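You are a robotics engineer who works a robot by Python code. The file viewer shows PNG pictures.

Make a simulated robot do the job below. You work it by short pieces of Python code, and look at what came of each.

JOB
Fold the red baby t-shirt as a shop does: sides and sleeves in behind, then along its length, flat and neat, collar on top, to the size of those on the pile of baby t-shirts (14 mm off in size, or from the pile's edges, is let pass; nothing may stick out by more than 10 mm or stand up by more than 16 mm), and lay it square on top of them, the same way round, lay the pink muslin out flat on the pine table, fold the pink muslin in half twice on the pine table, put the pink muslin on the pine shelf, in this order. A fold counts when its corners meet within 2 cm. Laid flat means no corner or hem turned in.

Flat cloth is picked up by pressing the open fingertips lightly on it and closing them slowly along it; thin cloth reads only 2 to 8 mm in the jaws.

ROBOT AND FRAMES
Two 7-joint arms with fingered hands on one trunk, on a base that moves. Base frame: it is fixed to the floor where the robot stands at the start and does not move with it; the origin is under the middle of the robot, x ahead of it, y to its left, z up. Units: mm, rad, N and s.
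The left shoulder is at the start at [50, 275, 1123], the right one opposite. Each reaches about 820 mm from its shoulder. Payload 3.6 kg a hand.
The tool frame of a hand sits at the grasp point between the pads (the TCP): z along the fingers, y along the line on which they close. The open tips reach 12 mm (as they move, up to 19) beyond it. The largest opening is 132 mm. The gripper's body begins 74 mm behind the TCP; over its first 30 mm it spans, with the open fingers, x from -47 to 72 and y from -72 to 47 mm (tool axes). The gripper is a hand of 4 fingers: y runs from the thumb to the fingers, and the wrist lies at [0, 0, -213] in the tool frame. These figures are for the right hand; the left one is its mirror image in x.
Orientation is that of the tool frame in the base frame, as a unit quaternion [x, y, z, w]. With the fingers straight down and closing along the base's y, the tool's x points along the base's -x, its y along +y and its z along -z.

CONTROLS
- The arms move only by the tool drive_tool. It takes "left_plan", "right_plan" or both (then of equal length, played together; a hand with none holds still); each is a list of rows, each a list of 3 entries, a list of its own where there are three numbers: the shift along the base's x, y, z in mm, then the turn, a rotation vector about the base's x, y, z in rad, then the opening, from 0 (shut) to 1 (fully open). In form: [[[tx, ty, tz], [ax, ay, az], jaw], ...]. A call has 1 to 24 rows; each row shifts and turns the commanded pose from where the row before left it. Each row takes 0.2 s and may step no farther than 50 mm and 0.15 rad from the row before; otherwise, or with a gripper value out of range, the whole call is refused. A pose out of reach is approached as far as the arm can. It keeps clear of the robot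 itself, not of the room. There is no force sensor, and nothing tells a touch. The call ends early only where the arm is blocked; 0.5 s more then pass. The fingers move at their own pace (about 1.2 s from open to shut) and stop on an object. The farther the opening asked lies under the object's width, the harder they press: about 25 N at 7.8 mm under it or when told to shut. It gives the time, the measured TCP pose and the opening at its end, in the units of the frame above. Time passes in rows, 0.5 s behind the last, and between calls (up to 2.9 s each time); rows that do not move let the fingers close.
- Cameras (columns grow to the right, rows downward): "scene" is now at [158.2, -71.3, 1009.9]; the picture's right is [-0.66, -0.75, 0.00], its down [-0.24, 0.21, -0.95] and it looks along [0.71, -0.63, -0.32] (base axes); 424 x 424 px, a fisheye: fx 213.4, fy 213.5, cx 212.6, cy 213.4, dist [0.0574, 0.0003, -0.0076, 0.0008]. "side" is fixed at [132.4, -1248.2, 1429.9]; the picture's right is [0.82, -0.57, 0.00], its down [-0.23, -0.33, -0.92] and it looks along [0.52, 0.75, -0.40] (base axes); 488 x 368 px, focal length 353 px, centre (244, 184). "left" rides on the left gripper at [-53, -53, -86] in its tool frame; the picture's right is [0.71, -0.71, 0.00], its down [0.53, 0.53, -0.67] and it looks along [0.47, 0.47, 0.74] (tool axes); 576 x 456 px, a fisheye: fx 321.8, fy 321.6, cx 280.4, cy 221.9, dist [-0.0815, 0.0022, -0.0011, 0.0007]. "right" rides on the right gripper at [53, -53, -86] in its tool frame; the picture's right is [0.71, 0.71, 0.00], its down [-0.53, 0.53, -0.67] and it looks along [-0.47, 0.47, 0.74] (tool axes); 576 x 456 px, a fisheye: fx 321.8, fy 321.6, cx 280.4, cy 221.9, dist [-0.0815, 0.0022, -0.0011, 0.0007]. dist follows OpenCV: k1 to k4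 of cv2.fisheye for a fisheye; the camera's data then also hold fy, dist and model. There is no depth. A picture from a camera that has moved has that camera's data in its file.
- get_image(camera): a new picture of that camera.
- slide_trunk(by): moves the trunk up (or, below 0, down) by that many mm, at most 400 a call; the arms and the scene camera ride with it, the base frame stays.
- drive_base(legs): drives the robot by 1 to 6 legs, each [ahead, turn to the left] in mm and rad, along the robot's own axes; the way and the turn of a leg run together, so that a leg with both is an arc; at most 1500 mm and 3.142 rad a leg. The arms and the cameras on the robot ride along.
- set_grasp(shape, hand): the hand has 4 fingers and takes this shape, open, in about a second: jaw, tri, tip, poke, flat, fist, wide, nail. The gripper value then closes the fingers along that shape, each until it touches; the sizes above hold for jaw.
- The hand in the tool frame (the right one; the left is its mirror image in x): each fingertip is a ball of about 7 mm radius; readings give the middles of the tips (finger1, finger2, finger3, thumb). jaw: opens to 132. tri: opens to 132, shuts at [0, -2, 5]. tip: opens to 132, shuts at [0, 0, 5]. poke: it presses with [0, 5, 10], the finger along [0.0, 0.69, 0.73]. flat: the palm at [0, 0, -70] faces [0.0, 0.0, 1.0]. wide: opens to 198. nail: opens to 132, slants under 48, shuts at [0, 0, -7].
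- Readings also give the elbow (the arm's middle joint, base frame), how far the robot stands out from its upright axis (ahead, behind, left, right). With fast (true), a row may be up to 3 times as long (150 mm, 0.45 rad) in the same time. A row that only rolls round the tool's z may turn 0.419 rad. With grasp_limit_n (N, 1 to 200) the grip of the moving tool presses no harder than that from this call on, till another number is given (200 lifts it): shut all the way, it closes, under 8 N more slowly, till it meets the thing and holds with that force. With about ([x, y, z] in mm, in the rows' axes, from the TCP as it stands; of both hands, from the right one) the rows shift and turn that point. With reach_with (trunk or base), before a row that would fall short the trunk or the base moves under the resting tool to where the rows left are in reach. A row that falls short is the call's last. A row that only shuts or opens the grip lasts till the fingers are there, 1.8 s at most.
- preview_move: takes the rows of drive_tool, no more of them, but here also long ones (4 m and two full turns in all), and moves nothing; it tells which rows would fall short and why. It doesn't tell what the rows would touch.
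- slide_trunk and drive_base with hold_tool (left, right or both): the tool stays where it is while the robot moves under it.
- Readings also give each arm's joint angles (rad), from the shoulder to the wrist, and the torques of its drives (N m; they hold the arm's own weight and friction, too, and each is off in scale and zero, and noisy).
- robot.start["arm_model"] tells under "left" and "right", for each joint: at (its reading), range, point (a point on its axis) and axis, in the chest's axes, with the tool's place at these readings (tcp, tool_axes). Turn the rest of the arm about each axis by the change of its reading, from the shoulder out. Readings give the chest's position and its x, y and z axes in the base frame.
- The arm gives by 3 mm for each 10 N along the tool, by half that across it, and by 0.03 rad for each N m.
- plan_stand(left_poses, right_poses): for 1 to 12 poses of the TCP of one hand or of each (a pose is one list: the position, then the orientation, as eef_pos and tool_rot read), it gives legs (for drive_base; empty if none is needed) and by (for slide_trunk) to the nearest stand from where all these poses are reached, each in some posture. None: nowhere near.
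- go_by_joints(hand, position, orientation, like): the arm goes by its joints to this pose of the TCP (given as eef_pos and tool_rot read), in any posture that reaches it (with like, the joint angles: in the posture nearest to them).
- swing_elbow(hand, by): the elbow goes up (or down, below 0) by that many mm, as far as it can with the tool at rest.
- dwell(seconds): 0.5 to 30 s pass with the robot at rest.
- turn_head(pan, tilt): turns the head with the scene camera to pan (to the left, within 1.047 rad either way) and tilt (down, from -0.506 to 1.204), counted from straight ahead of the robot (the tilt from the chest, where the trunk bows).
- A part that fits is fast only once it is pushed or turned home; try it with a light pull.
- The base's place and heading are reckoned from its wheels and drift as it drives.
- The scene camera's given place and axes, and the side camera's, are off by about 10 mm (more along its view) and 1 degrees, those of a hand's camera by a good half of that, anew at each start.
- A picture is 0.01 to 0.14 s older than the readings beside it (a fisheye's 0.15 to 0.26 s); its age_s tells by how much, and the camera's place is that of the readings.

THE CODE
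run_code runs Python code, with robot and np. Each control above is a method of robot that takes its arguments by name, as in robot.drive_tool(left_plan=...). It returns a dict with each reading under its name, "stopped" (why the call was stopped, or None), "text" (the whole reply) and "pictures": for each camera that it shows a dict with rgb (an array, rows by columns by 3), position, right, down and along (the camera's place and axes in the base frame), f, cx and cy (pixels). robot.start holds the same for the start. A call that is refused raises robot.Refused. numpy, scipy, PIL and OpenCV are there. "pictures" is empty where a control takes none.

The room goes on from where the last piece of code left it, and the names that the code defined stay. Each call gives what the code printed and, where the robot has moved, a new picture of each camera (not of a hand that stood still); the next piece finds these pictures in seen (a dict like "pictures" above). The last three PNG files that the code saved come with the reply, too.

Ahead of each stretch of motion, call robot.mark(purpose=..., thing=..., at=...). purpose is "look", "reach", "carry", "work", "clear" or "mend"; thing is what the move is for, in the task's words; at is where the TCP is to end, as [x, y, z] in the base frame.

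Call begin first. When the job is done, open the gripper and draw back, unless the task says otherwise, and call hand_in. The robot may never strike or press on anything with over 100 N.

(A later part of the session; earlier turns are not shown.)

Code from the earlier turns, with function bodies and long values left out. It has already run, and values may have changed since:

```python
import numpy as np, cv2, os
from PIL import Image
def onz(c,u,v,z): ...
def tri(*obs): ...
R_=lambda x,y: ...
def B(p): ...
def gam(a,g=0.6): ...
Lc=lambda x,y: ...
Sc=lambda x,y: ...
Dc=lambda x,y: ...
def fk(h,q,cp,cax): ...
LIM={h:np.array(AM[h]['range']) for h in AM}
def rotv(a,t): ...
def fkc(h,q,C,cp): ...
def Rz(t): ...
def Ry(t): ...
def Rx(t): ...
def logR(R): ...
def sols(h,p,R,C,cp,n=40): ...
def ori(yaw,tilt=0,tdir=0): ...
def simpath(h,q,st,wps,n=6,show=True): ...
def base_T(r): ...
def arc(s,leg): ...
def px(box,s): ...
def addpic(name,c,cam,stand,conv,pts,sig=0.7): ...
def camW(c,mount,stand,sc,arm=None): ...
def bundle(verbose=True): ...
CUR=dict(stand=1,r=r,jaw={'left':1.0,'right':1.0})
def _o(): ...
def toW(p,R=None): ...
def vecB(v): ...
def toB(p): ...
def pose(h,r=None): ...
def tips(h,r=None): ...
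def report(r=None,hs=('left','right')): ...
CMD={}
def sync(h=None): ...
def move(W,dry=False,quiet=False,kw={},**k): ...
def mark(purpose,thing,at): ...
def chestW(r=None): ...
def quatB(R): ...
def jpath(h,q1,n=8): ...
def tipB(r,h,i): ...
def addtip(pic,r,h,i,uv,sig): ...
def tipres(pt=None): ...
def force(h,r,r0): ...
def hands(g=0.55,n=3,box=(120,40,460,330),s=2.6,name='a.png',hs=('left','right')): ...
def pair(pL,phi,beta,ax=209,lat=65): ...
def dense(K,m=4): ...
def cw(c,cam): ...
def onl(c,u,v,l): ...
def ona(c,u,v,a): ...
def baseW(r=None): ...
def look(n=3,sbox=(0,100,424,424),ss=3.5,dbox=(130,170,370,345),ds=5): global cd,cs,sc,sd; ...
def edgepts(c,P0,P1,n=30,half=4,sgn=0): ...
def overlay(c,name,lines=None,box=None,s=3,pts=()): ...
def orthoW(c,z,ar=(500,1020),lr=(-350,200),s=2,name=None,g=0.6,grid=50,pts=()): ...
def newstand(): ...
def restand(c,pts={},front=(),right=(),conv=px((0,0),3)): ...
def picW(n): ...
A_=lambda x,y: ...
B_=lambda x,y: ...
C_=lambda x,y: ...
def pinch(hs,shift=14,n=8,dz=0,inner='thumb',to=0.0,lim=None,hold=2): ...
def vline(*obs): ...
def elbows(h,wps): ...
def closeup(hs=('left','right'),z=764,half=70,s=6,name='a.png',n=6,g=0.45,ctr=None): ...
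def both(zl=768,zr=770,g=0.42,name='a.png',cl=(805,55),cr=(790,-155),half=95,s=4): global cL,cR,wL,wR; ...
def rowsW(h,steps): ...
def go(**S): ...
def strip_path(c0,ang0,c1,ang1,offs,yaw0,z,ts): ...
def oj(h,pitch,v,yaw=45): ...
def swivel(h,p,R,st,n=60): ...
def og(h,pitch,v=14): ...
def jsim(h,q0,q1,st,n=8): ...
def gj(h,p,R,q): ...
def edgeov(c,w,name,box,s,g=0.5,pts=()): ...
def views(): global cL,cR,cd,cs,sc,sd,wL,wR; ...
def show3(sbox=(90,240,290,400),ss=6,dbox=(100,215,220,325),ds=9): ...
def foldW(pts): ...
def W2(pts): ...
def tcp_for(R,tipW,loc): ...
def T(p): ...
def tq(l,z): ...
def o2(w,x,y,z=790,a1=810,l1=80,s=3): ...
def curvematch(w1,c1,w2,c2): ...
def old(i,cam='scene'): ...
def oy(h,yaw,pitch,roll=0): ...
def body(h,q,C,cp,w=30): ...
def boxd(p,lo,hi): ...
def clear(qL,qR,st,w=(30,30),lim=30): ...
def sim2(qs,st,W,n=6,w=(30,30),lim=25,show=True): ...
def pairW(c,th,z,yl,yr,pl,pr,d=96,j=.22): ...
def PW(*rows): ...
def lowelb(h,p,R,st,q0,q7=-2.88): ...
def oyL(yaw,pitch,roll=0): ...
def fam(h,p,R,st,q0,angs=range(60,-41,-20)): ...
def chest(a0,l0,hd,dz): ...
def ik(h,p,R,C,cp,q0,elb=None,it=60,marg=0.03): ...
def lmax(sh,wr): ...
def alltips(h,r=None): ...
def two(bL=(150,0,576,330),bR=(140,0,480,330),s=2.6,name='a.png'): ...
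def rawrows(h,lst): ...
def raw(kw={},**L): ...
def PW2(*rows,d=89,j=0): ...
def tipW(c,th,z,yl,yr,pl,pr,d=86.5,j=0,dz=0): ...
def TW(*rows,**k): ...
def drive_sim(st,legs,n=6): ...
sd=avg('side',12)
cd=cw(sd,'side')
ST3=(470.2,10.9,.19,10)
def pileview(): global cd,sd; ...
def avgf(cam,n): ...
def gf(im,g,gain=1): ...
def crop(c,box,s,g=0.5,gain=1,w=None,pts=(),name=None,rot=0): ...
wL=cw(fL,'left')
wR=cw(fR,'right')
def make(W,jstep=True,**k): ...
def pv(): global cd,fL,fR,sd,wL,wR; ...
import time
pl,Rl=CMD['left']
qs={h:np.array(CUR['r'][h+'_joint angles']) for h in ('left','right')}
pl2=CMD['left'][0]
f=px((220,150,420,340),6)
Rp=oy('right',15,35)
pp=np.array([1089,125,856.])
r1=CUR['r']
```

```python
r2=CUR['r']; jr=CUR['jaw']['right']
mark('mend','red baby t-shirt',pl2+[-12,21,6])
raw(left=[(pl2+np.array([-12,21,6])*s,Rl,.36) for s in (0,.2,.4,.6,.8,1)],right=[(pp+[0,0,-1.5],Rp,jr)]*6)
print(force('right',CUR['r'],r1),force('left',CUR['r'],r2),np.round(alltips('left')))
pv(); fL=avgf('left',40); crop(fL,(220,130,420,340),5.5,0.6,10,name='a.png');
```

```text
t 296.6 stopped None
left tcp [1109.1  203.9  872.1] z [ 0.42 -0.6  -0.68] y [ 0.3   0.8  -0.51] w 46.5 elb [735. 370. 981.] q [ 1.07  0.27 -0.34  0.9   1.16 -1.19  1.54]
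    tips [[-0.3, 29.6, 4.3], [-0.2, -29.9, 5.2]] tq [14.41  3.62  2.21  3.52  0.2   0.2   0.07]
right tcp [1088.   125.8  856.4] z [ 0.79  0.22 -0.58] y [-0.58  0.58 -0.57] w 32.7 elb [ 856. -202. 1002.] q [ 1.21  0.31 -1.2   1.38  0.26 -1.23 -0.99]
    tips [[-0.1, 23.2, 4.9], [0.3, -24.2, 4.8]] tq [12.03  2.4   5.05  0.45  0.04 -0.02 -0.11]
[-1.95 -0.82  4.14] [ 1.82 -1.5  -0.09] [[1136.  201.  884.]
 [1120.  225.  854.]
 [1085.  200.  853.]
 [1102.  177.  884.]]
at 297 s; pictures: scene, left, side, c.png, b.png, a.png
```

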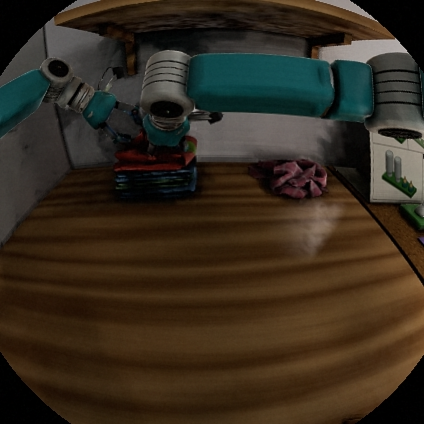

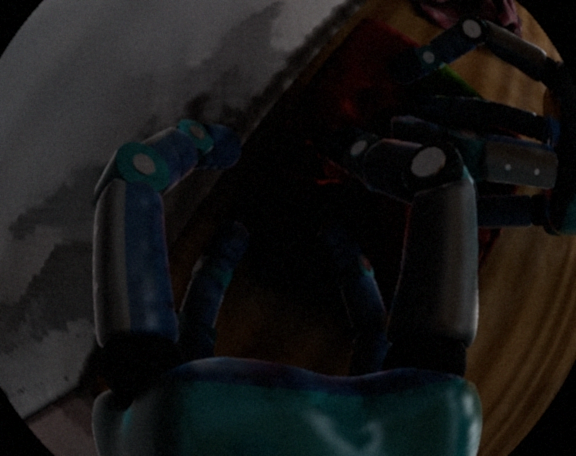

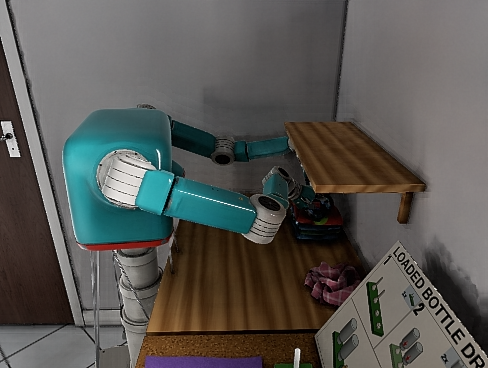

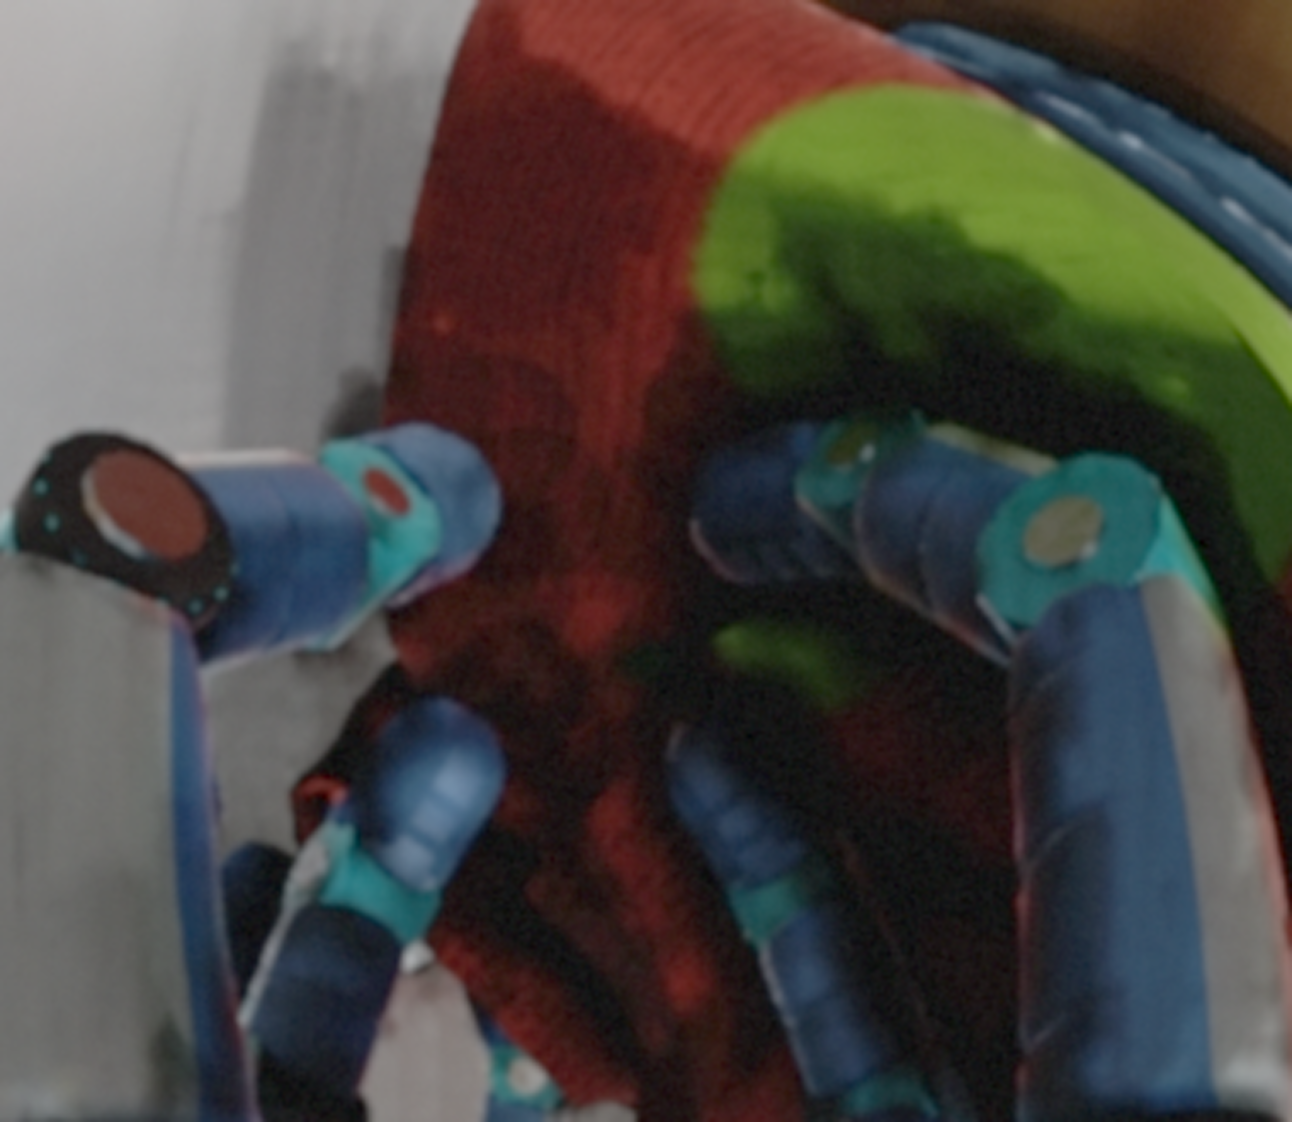

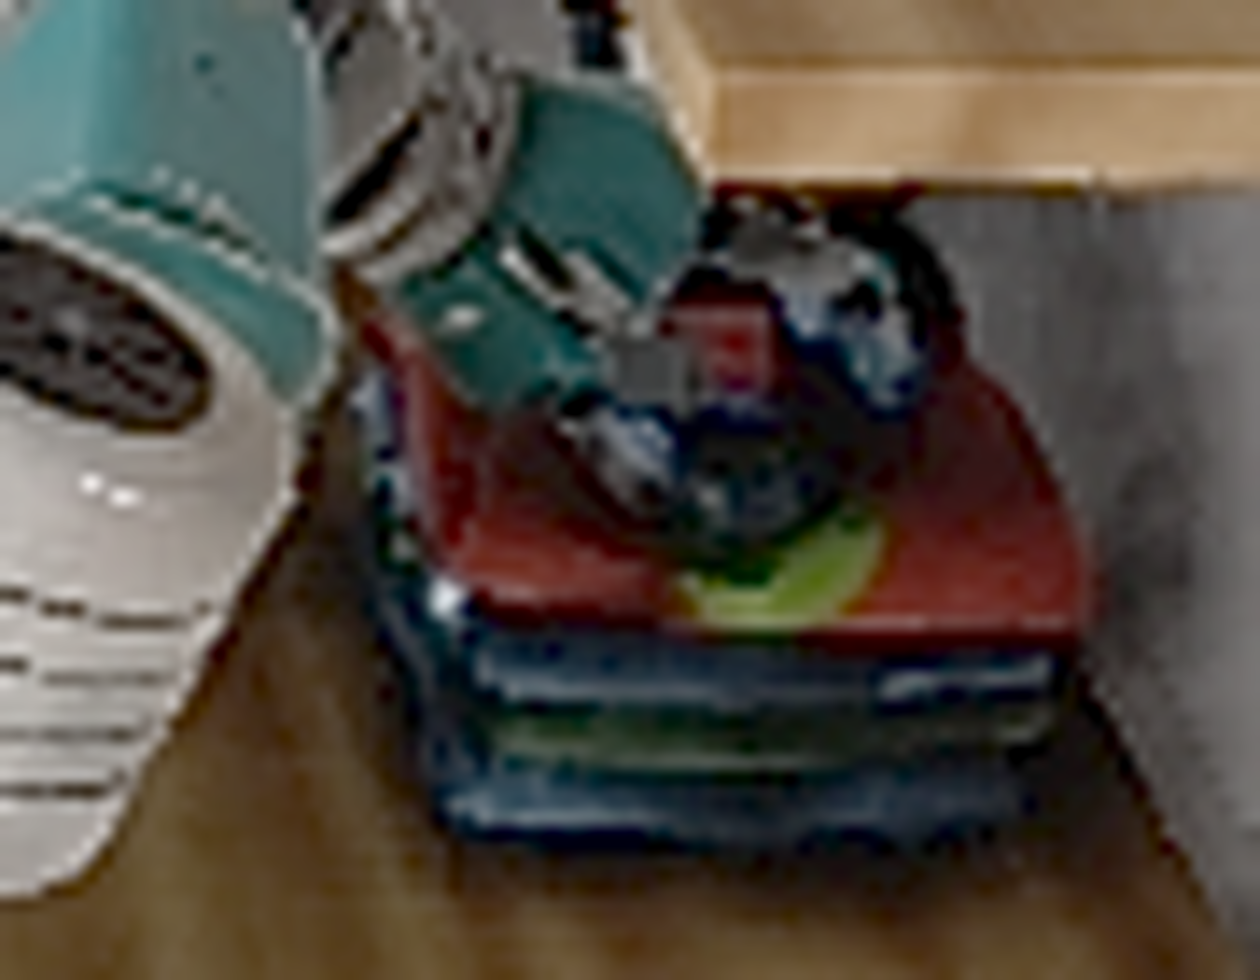

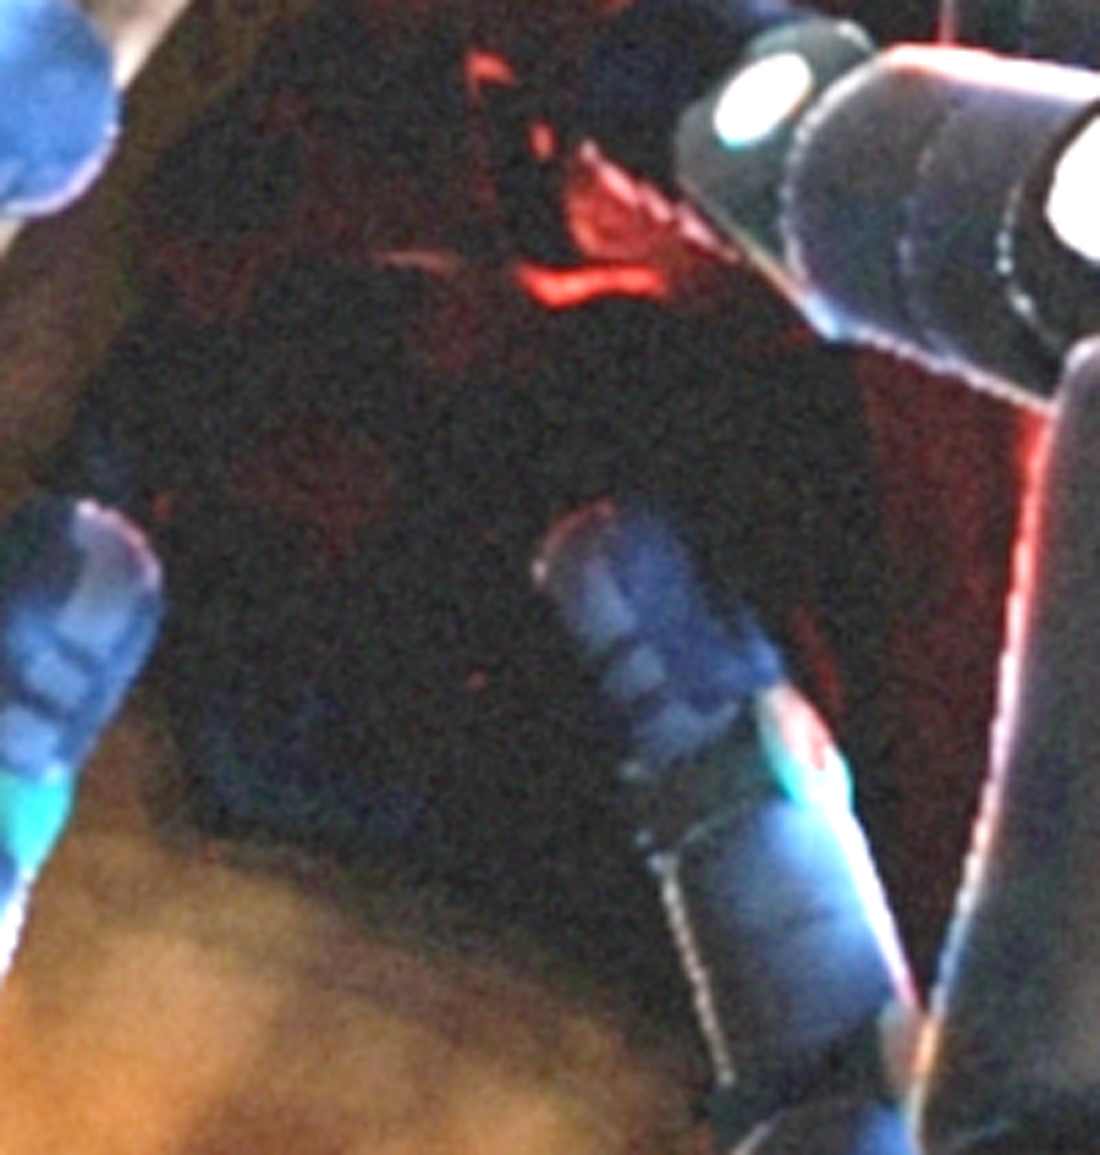

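```python
fS=avgf('scene',30); cs=cw(fS,'scene'); fR=avgf('right',30)
fa=px((220,130,420,340),5.5); fc=px((120,0,500,330),3.4)
for L_ in [(590,285),(485,68),(540,140),(420,260)]:
    print(L_,tri((wL,*fa(*L_)),(wR,*fc(320,788))))
tl=alltips('left')
crop(fS,(95,95,215,205),10,0.5,1.8,w=cs,pts=tl,name='b.png')
crop(fR,(170,150,370,380),5,0.5,4,w=wR,pts=tl,name='c.png');
```

```text
(590, 285) (array([1109.39,  181.55,  871.42]), [11.1, 11.1])
(485, 68) (array([1116.64,  177.21,  872.23]), [2.6, 2.6])
(540, 140) (array([1113.34,  177.72,  871.97]), [5.7, 5.7])
(420, 260) (array([1117.31,  188.16,  869.01]), [7.7, 7.7])
at 297 s; pictures: b.png, c.png
```

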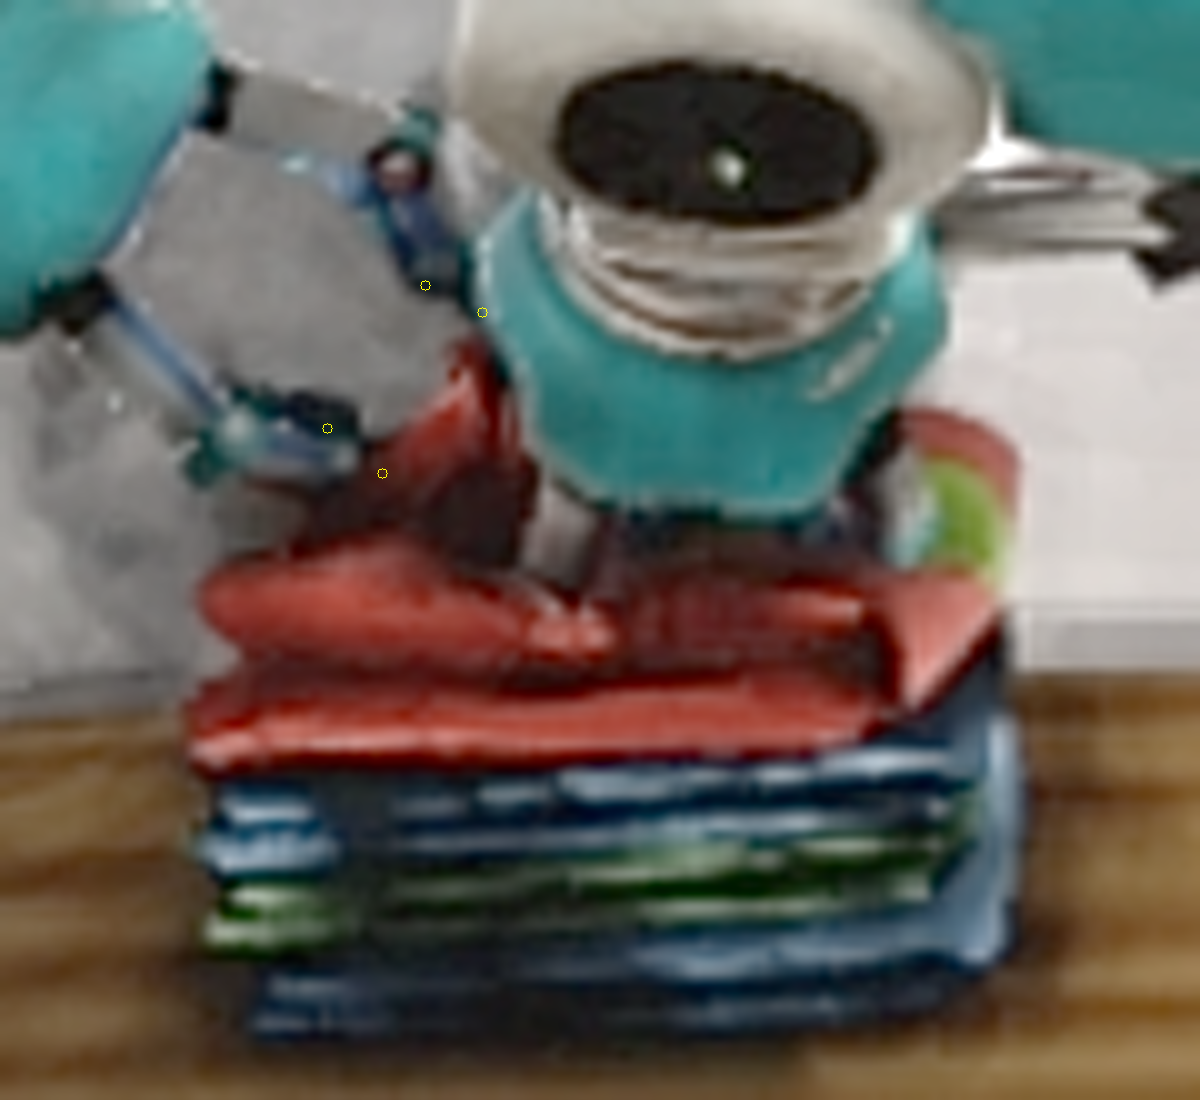

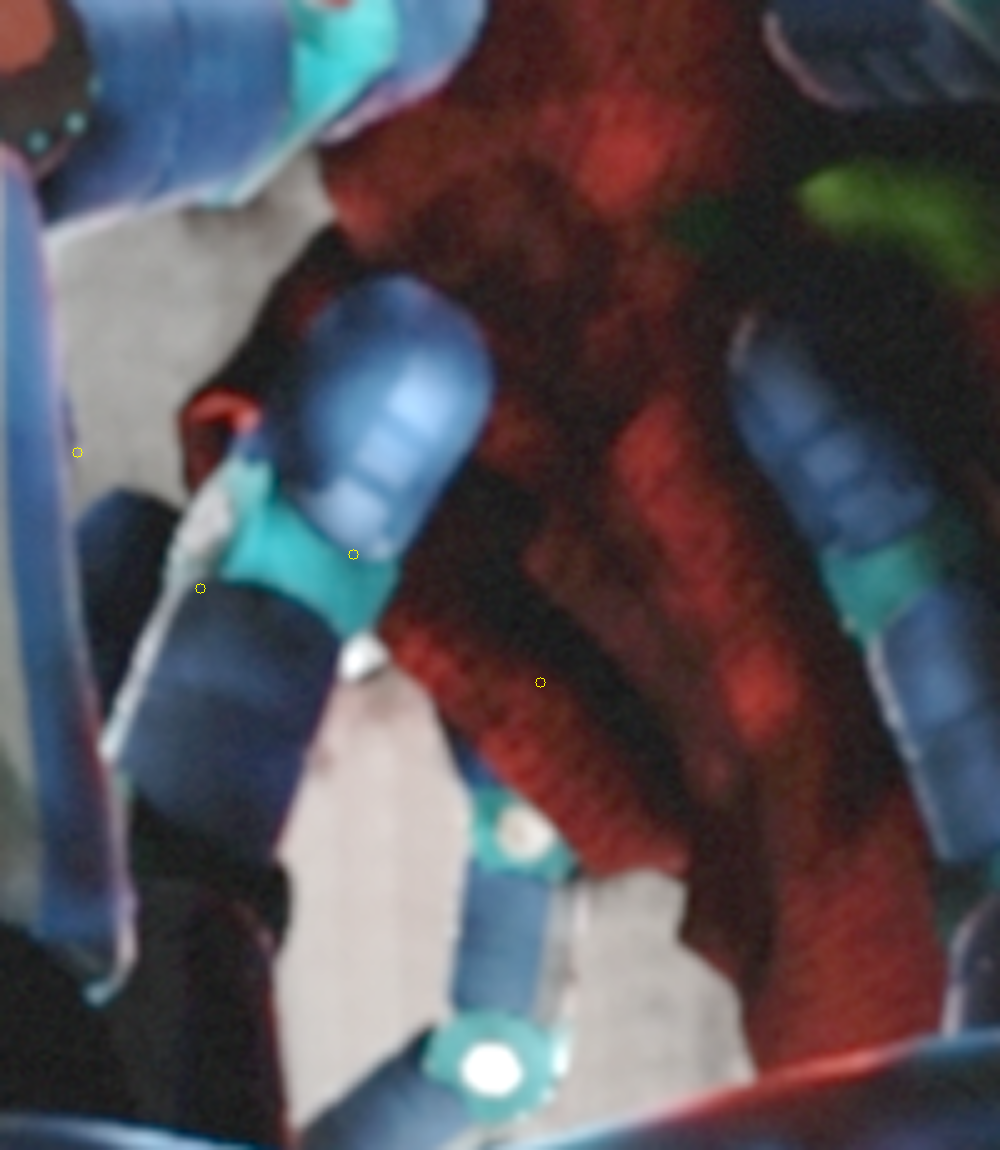

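```python
qs={h:np.array(CUR['r'][h+'_joint angles']) for h in ('left','right')}
p3=CMD['left'][0]; print(p3)
for W in ([((1104,210,880),oy('left',-50,39),.36),((1100,214,900),oy('left',-42,32),.36)],
          [((1106,212,878),oy('left',-48,39),.36),((1105,225,895),oy('left',-35,33),.36)],
          [((1106,212,878),oy('left',-48,39),.36),((1105,240,890),oy('left',-25,33),.36)]):
    sim2(qs,ST3,{'left':W}); print()
```

```text
[1108.5  204.   872.5]
l [1104.  210.  880.] err 0 elb [716. 381. 959.] wr [ 997.  338. 1015.] [ 0.97  0.3  -0.32  1.05  1.13 -1.14  1.65]
      {'Lfing-Rfing': 14, 'Lup-wallL': 17}
l [1100.  214.  900.] err 0 elb [693. 390. 931.] wr [ 965.  336. 1014.] [ 0.86  0.31 -0.29  1.27  1.02 -1.04  1.84]
      {'Lup-wallL': 8, 'Lfing-Rfing': 20, 'Lfore-wallL': 22}

l [1106.  212.  878.] err 0 elb [714. 382. 957.] wr [ 994.  336. 1013.] [ 0.96  0.3  -0.32  1.07  1.1  -1.12  1.69]
      {'Lfing-Rfing': 15, 'Lup-wallL': 16}
l [1105.  225.  895.] err 0 elb [688. 391. 926.] wr [ 957.  328. 1012.] [ 0.84  0.31 -0.3   1.31  0.89 -1.01  2.  ]
      {'Lup-wallL': 7, 'Lfore-wallL': 21}

l [1106.  212.  878.] err 0 elb [714. 382. 957.] wr [ 994.  336. 1013.] [ 0.96  0.3  -0.32  1.07  1.1  -1.12  1.69]
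      {'Lfing-Rfing': 15, 'Lup-wallL': 16}
l [1105.  240.  890.] err 0 elb [678. 389. 913.] wr [ 942.  316. 1007.] [ 0.79  0.3  -0.31  1.4   0.67 -1.    2.23]
      {'Lup-wallL': 6, 'Lfore-wallL': 20}
at 297 s; pictures: none, as the robot has not moved
```

```python
t0=time.time(); fL=avgf('left',150); print(time.time()-t0)
a=fL['rgb'][90:350,200:440]
print(a[150:160,70:90].mean((0,1)),a[150:160,70:90].std((0,1)))
b=cv2.GaussianBlur(a,(0,0),1.0); lo=np.percentile(b.reshape(-1,3),0.5,axis=0); print(lo)
v=np.clip((b-lo)/8,0,1)**0.55*255
Image.fromarray(cv2.resize(v.astype(np.uint8),None,fx=4.6,fy=4.6,interpolation=cv2.INTER_CUBIC)).save('a.png')
```

```text
86.57714319229126
[1.45 1.42 1.47] [0.13 0.13 0.14]
[1.35 1.32 1.34]
at 297 s; pictures: a.png
```

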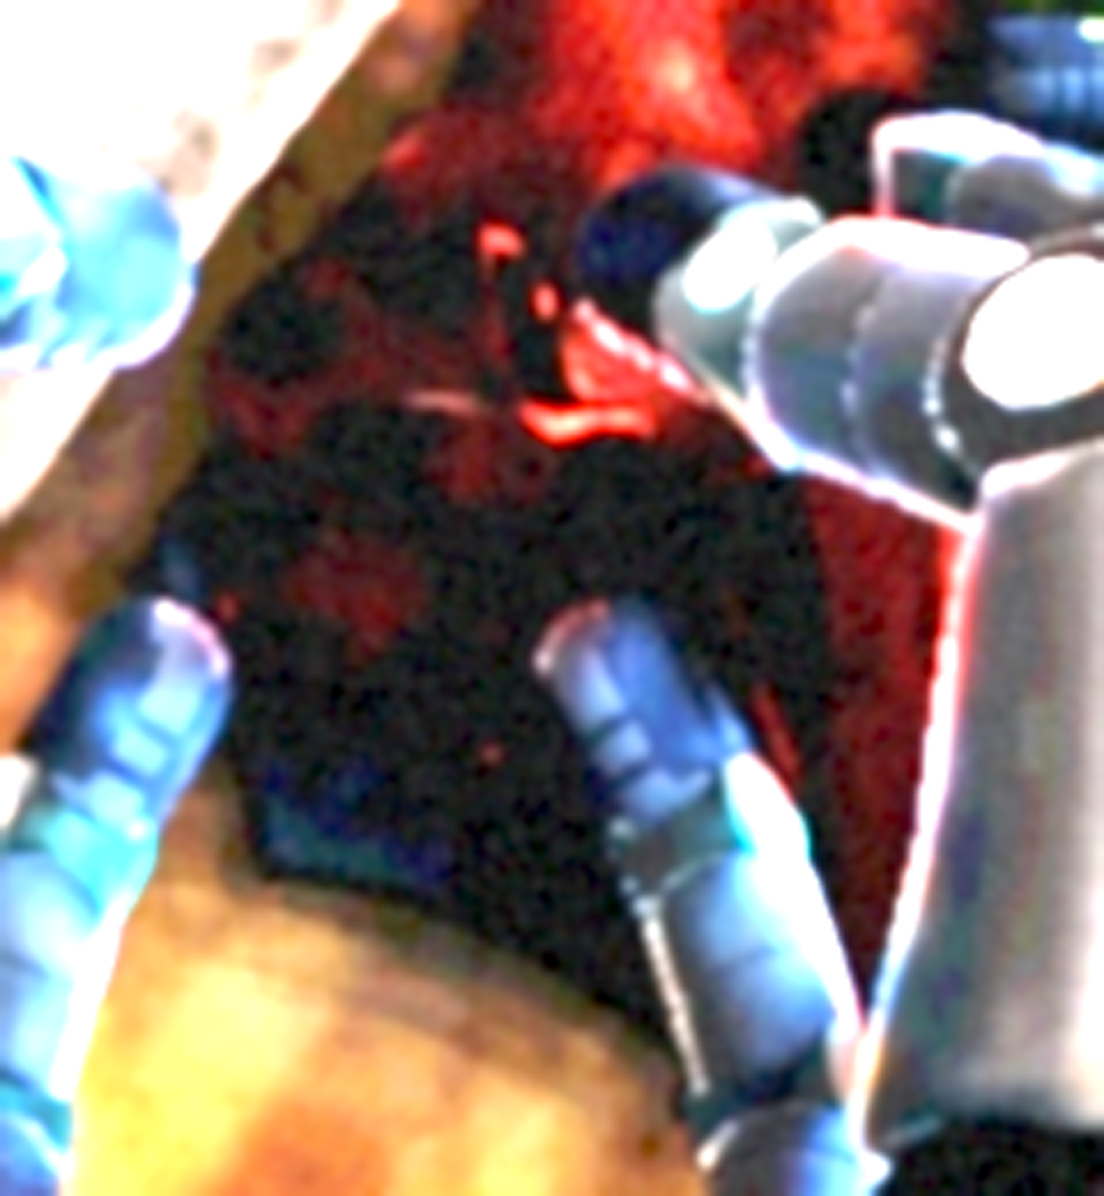

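```python
WL=[((1118,207,882),oy('left',-42,38),.36),((1118,232,888),oy('left',-20,33),.36),((1095,285,890),oy('left',3,32),.36)]
sim2(qs,ST3,{'left':WL},n=10);
```

```text
l [1118.  207.  882.] err 0 elb [714. 376. 954.] wr [ 992.  320. 1014.] [ 0.96  0.28 -0.33  1.09  1.   -1.06  1.82]
      {'Lfing-Rfing': 14, 'Lup-wallL': 22}
l [1118.  232.  888.] err 0 elb [685. 373. 914.] wr [ 949.  294. 1005.] [ 0.81  0.25 -0.33  1.36  0.53 -0.98  2.35]
      {'Lup-wallL': 18, 'Lfing-Rfing': 25}
l [1095.  285.  890.] err 0 elb [662. 356. 885.] wr [ 913.  276. 1004.] [ 0.7   0.18 -0.28  1.55  0.05 -1.14  2.75]
      {}
at 297 s; pictures: none, as the robot has not moved
```

```python
print(LIM)
mark('clear','red baby t-shirt',(1118,232,888))
move({'left':[((1119,205,882),oy('left',-42,38),None),((1120,228,888),oy('left',-20,33),None)]},step=15,rstep=.09)
pv(); fS=avgf('scene',16); cs=cw(fS,'scene'); crop(fS,(95,95,215,205),10,0.5,1.8,name='b.png');
```

```text
{'left': array([[-1.15,  2.97],
       [-0.4 ,  2.57],
       [-2.57,  2.57],
       [ 0.03,  2.51],
       [-2.86,  2.86],
       [-2.01,  2.01],
       [-3.  ,  3.  ]]), 'right': array([[-1.15,  2.97],
       [-0.4 ,  2.57],
       [-2.57,  2.57],
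       [ 0.03,  2.51],
       [-2.86,  2.86],
       [-2.01,  2.01],
       [-3.  ,  3.  ]])}
t 298.9 stopped None
left tcp [1120.3  227.8  888.1] z [ 0.78 -0.29 -0.55] y [-0.12  0.8  -0.59] w 46.5 elb [691. 373. 918.] q [ 0.84  0.25 -0.35  1.35  0.52 -0.98  2.37]
    tips [[-0.3, 29.6, 4.3], [-0.2, -29.9, 5.2]] tq [13.6   1.57  2.36  3.31 -0.11  0.47  0.05]
at 299 s; pictures: scene, left, side, a.png, c.png, b.png
```

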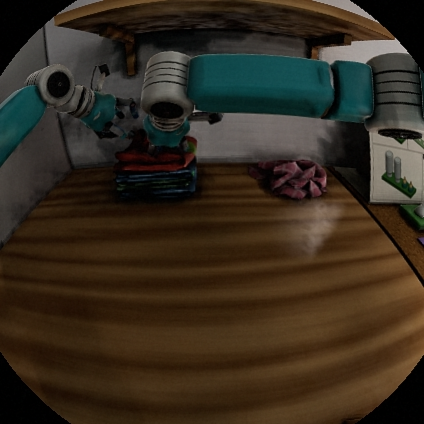

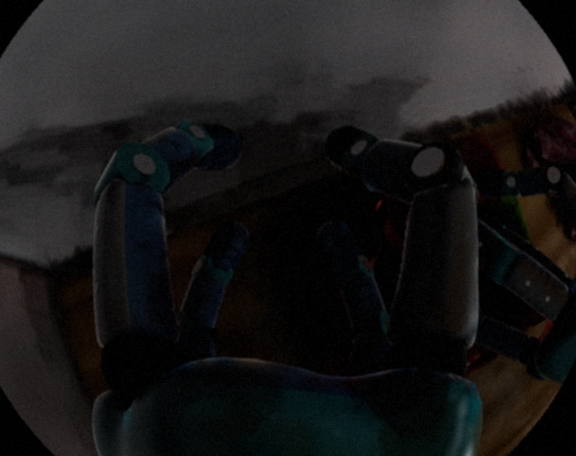

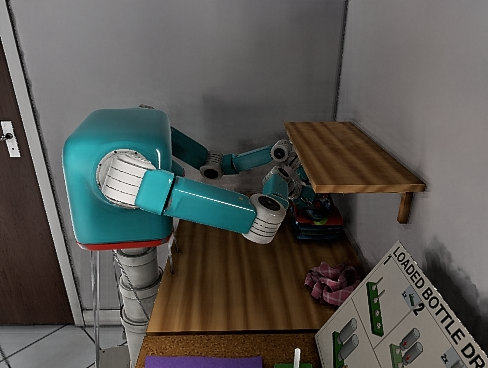

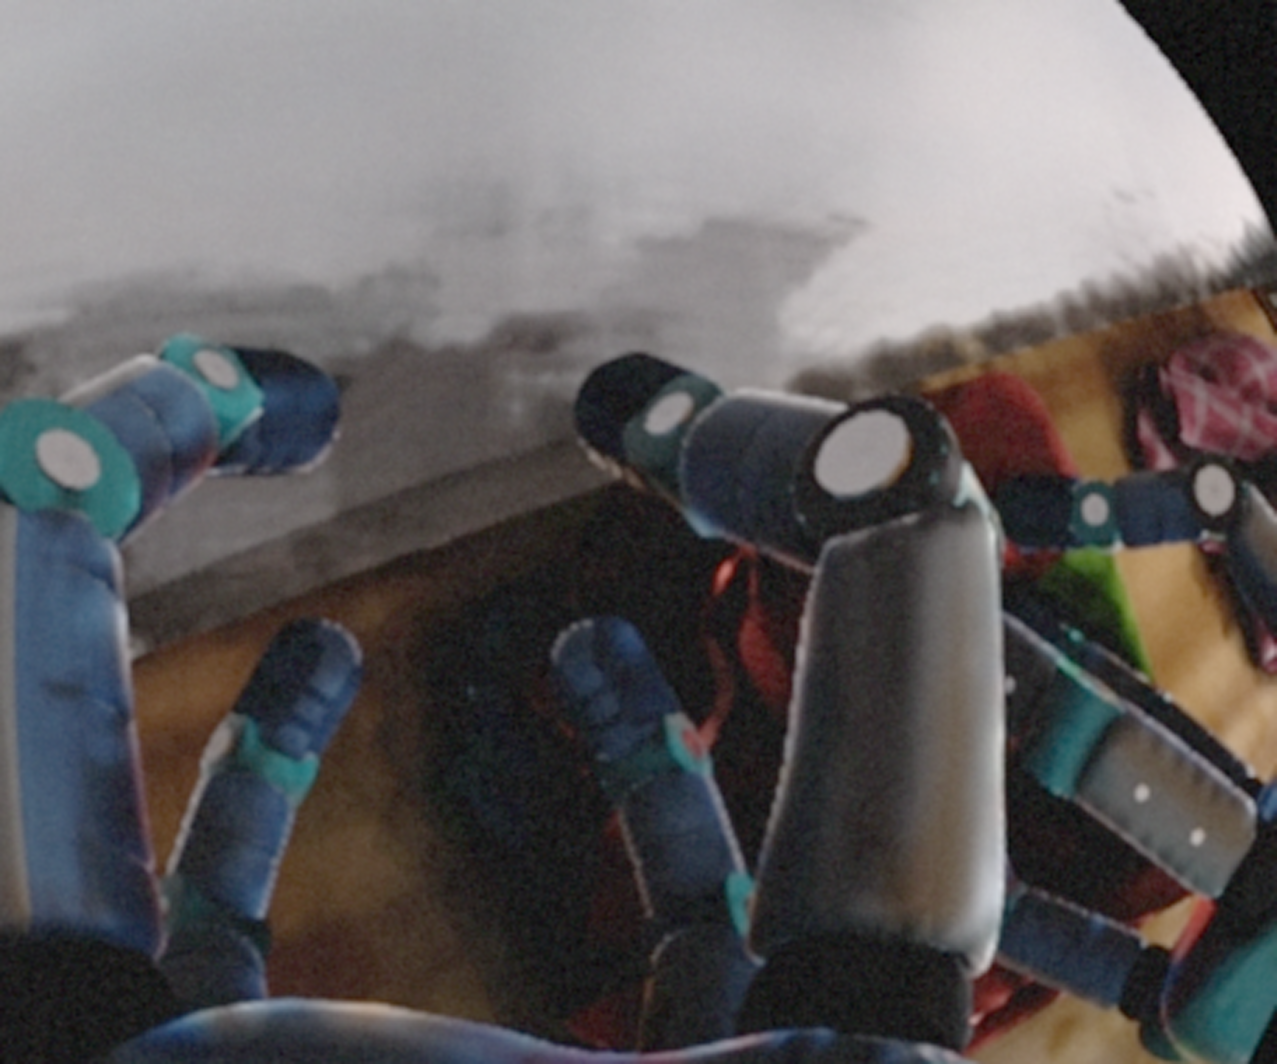

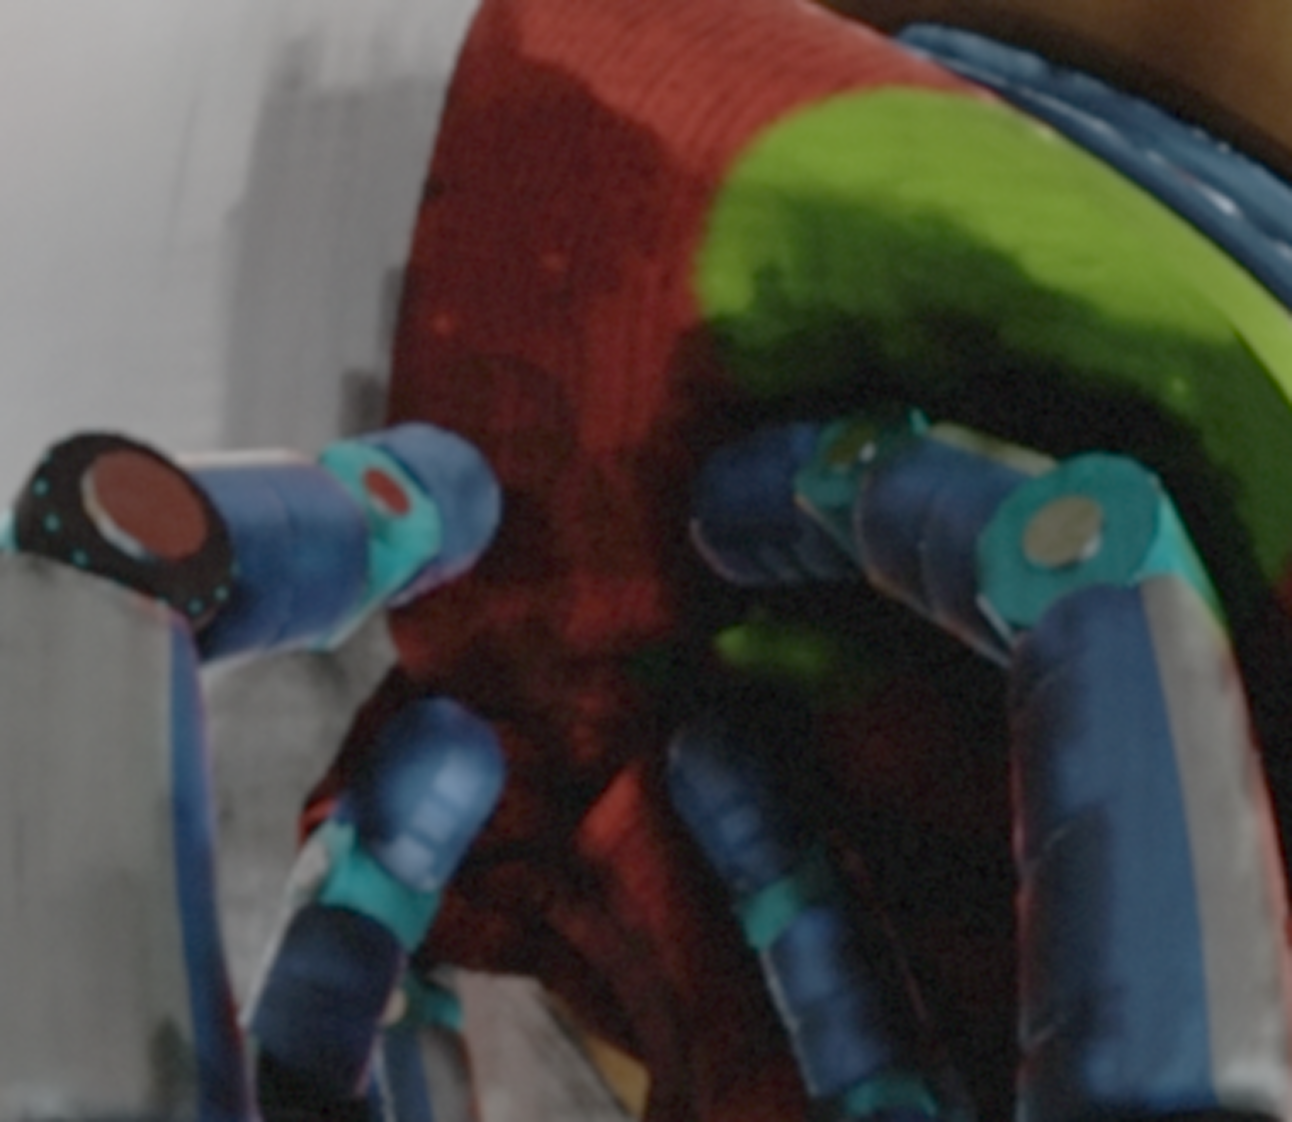

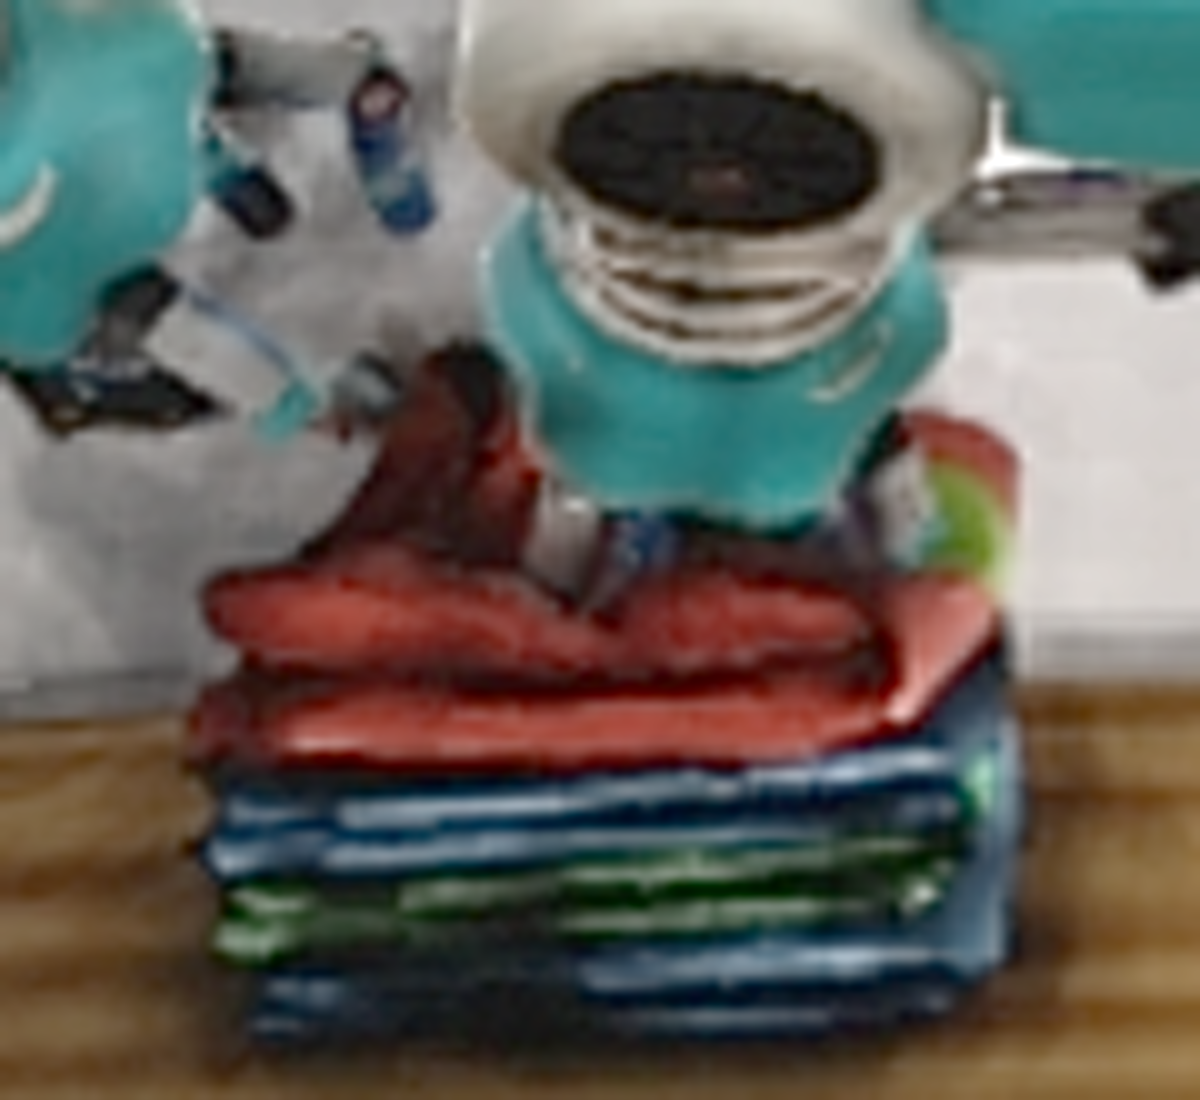

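```python
qs={h:np.array(CUR['r'][h+'_joint angles']) for h in ('left','right')}
WL=[((1112,250,890),oy('left',-12,33),None),((1095,288,892),oy('left',-2,32),None)]
WR=[(pp+[-2,0,8],Rp,None),(pp+[-2,0,26],oy('right',10,38),None)]
sim2(qs,ST3,{'left':WL,'right':WR},n=8)
mark('mend','red baby t-shirt',pp+[-2,0,26])
move({'left':WL,'right':WR},step=14,rstep=.09)
def pv2(n=16):
    global fS,cs
    pv(); fS=avgf('scene',n); cs=cw(fS,'scene')
    a=crop(fS,(105,105,205,205),7,0.5,1.8); b=edgeov(sd,cd,None,(275,180,355,250),10,0.5)
    Image.fromarray(np.hstack([a,b])).save('b.png')
pv2(); crop(fL,(250,60,576,400),3.3,0.5,3,name='a.png');
```

```text
l [1112.  250.  890.] err 0 elb [678. 371. 906.] wr [ 936.  288. 1007.] [ 0.78  0.24 -0.32  1.43  0.36 -1.03  2.52]
r [1087.  125.  864.] err 0 elb [ 855. -202. 1007.] wr [917.  80. 987.] [ 1.21  0.3  -1.2   1.37  0.26 -1.24 -0.99]
      {'Rfing-pile': 25}
l [1095.  288.  892.] err 0 elb [660. 374. 889.] wr [ 913.  294. 1006.] [ 0.7   0.24 -0.29  1.55  0.18 -1.11  2.67]
r [1087.  125.  882.] err 0 elb [ 856. -186. 1020.] wr [ 920.   96. 1014.] [ 1.25  0.26 -1.16  1.33  0.33 -1.34 -0.99]
      {'Lup-wallL': 24}
t 300.6 stopped None
left tcp [1096.   288.5  891.5] z [ 0.84 -0.03 -0.54] y [-0.35  0.72 -0.6 ] w 46.5 elb [663. 371. 889.] q [ 0.72  0.23 -0.28  1.55  0.18 -1.12  2.66]
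    tips [[-0.3, 29.6, 4.3], [-0.2, -29.9, 5.2]] tq [12.45  1.22  2.28  3.66 -0.26  0.43  0.06]
right tcp [1085.7  125.4  882. ] z [ 0.77  0.14 -0.62] y [-0.56  0.62 -0.55] w 32.4 elb [ 860. -188. 1018.] q [ 1.26  0.28 -1.15  1.36  0.33 -1.36 -0.99]
    tips [[-0.2, 24.4, 6.0], [0.3, -24.2, 4.8]] tq [15.18  2.54  6.29  1.88 -0.47  0.15 -0.01]
at 301 s; pictures: scene, right, left, side, c.png, b.png, a.png
```

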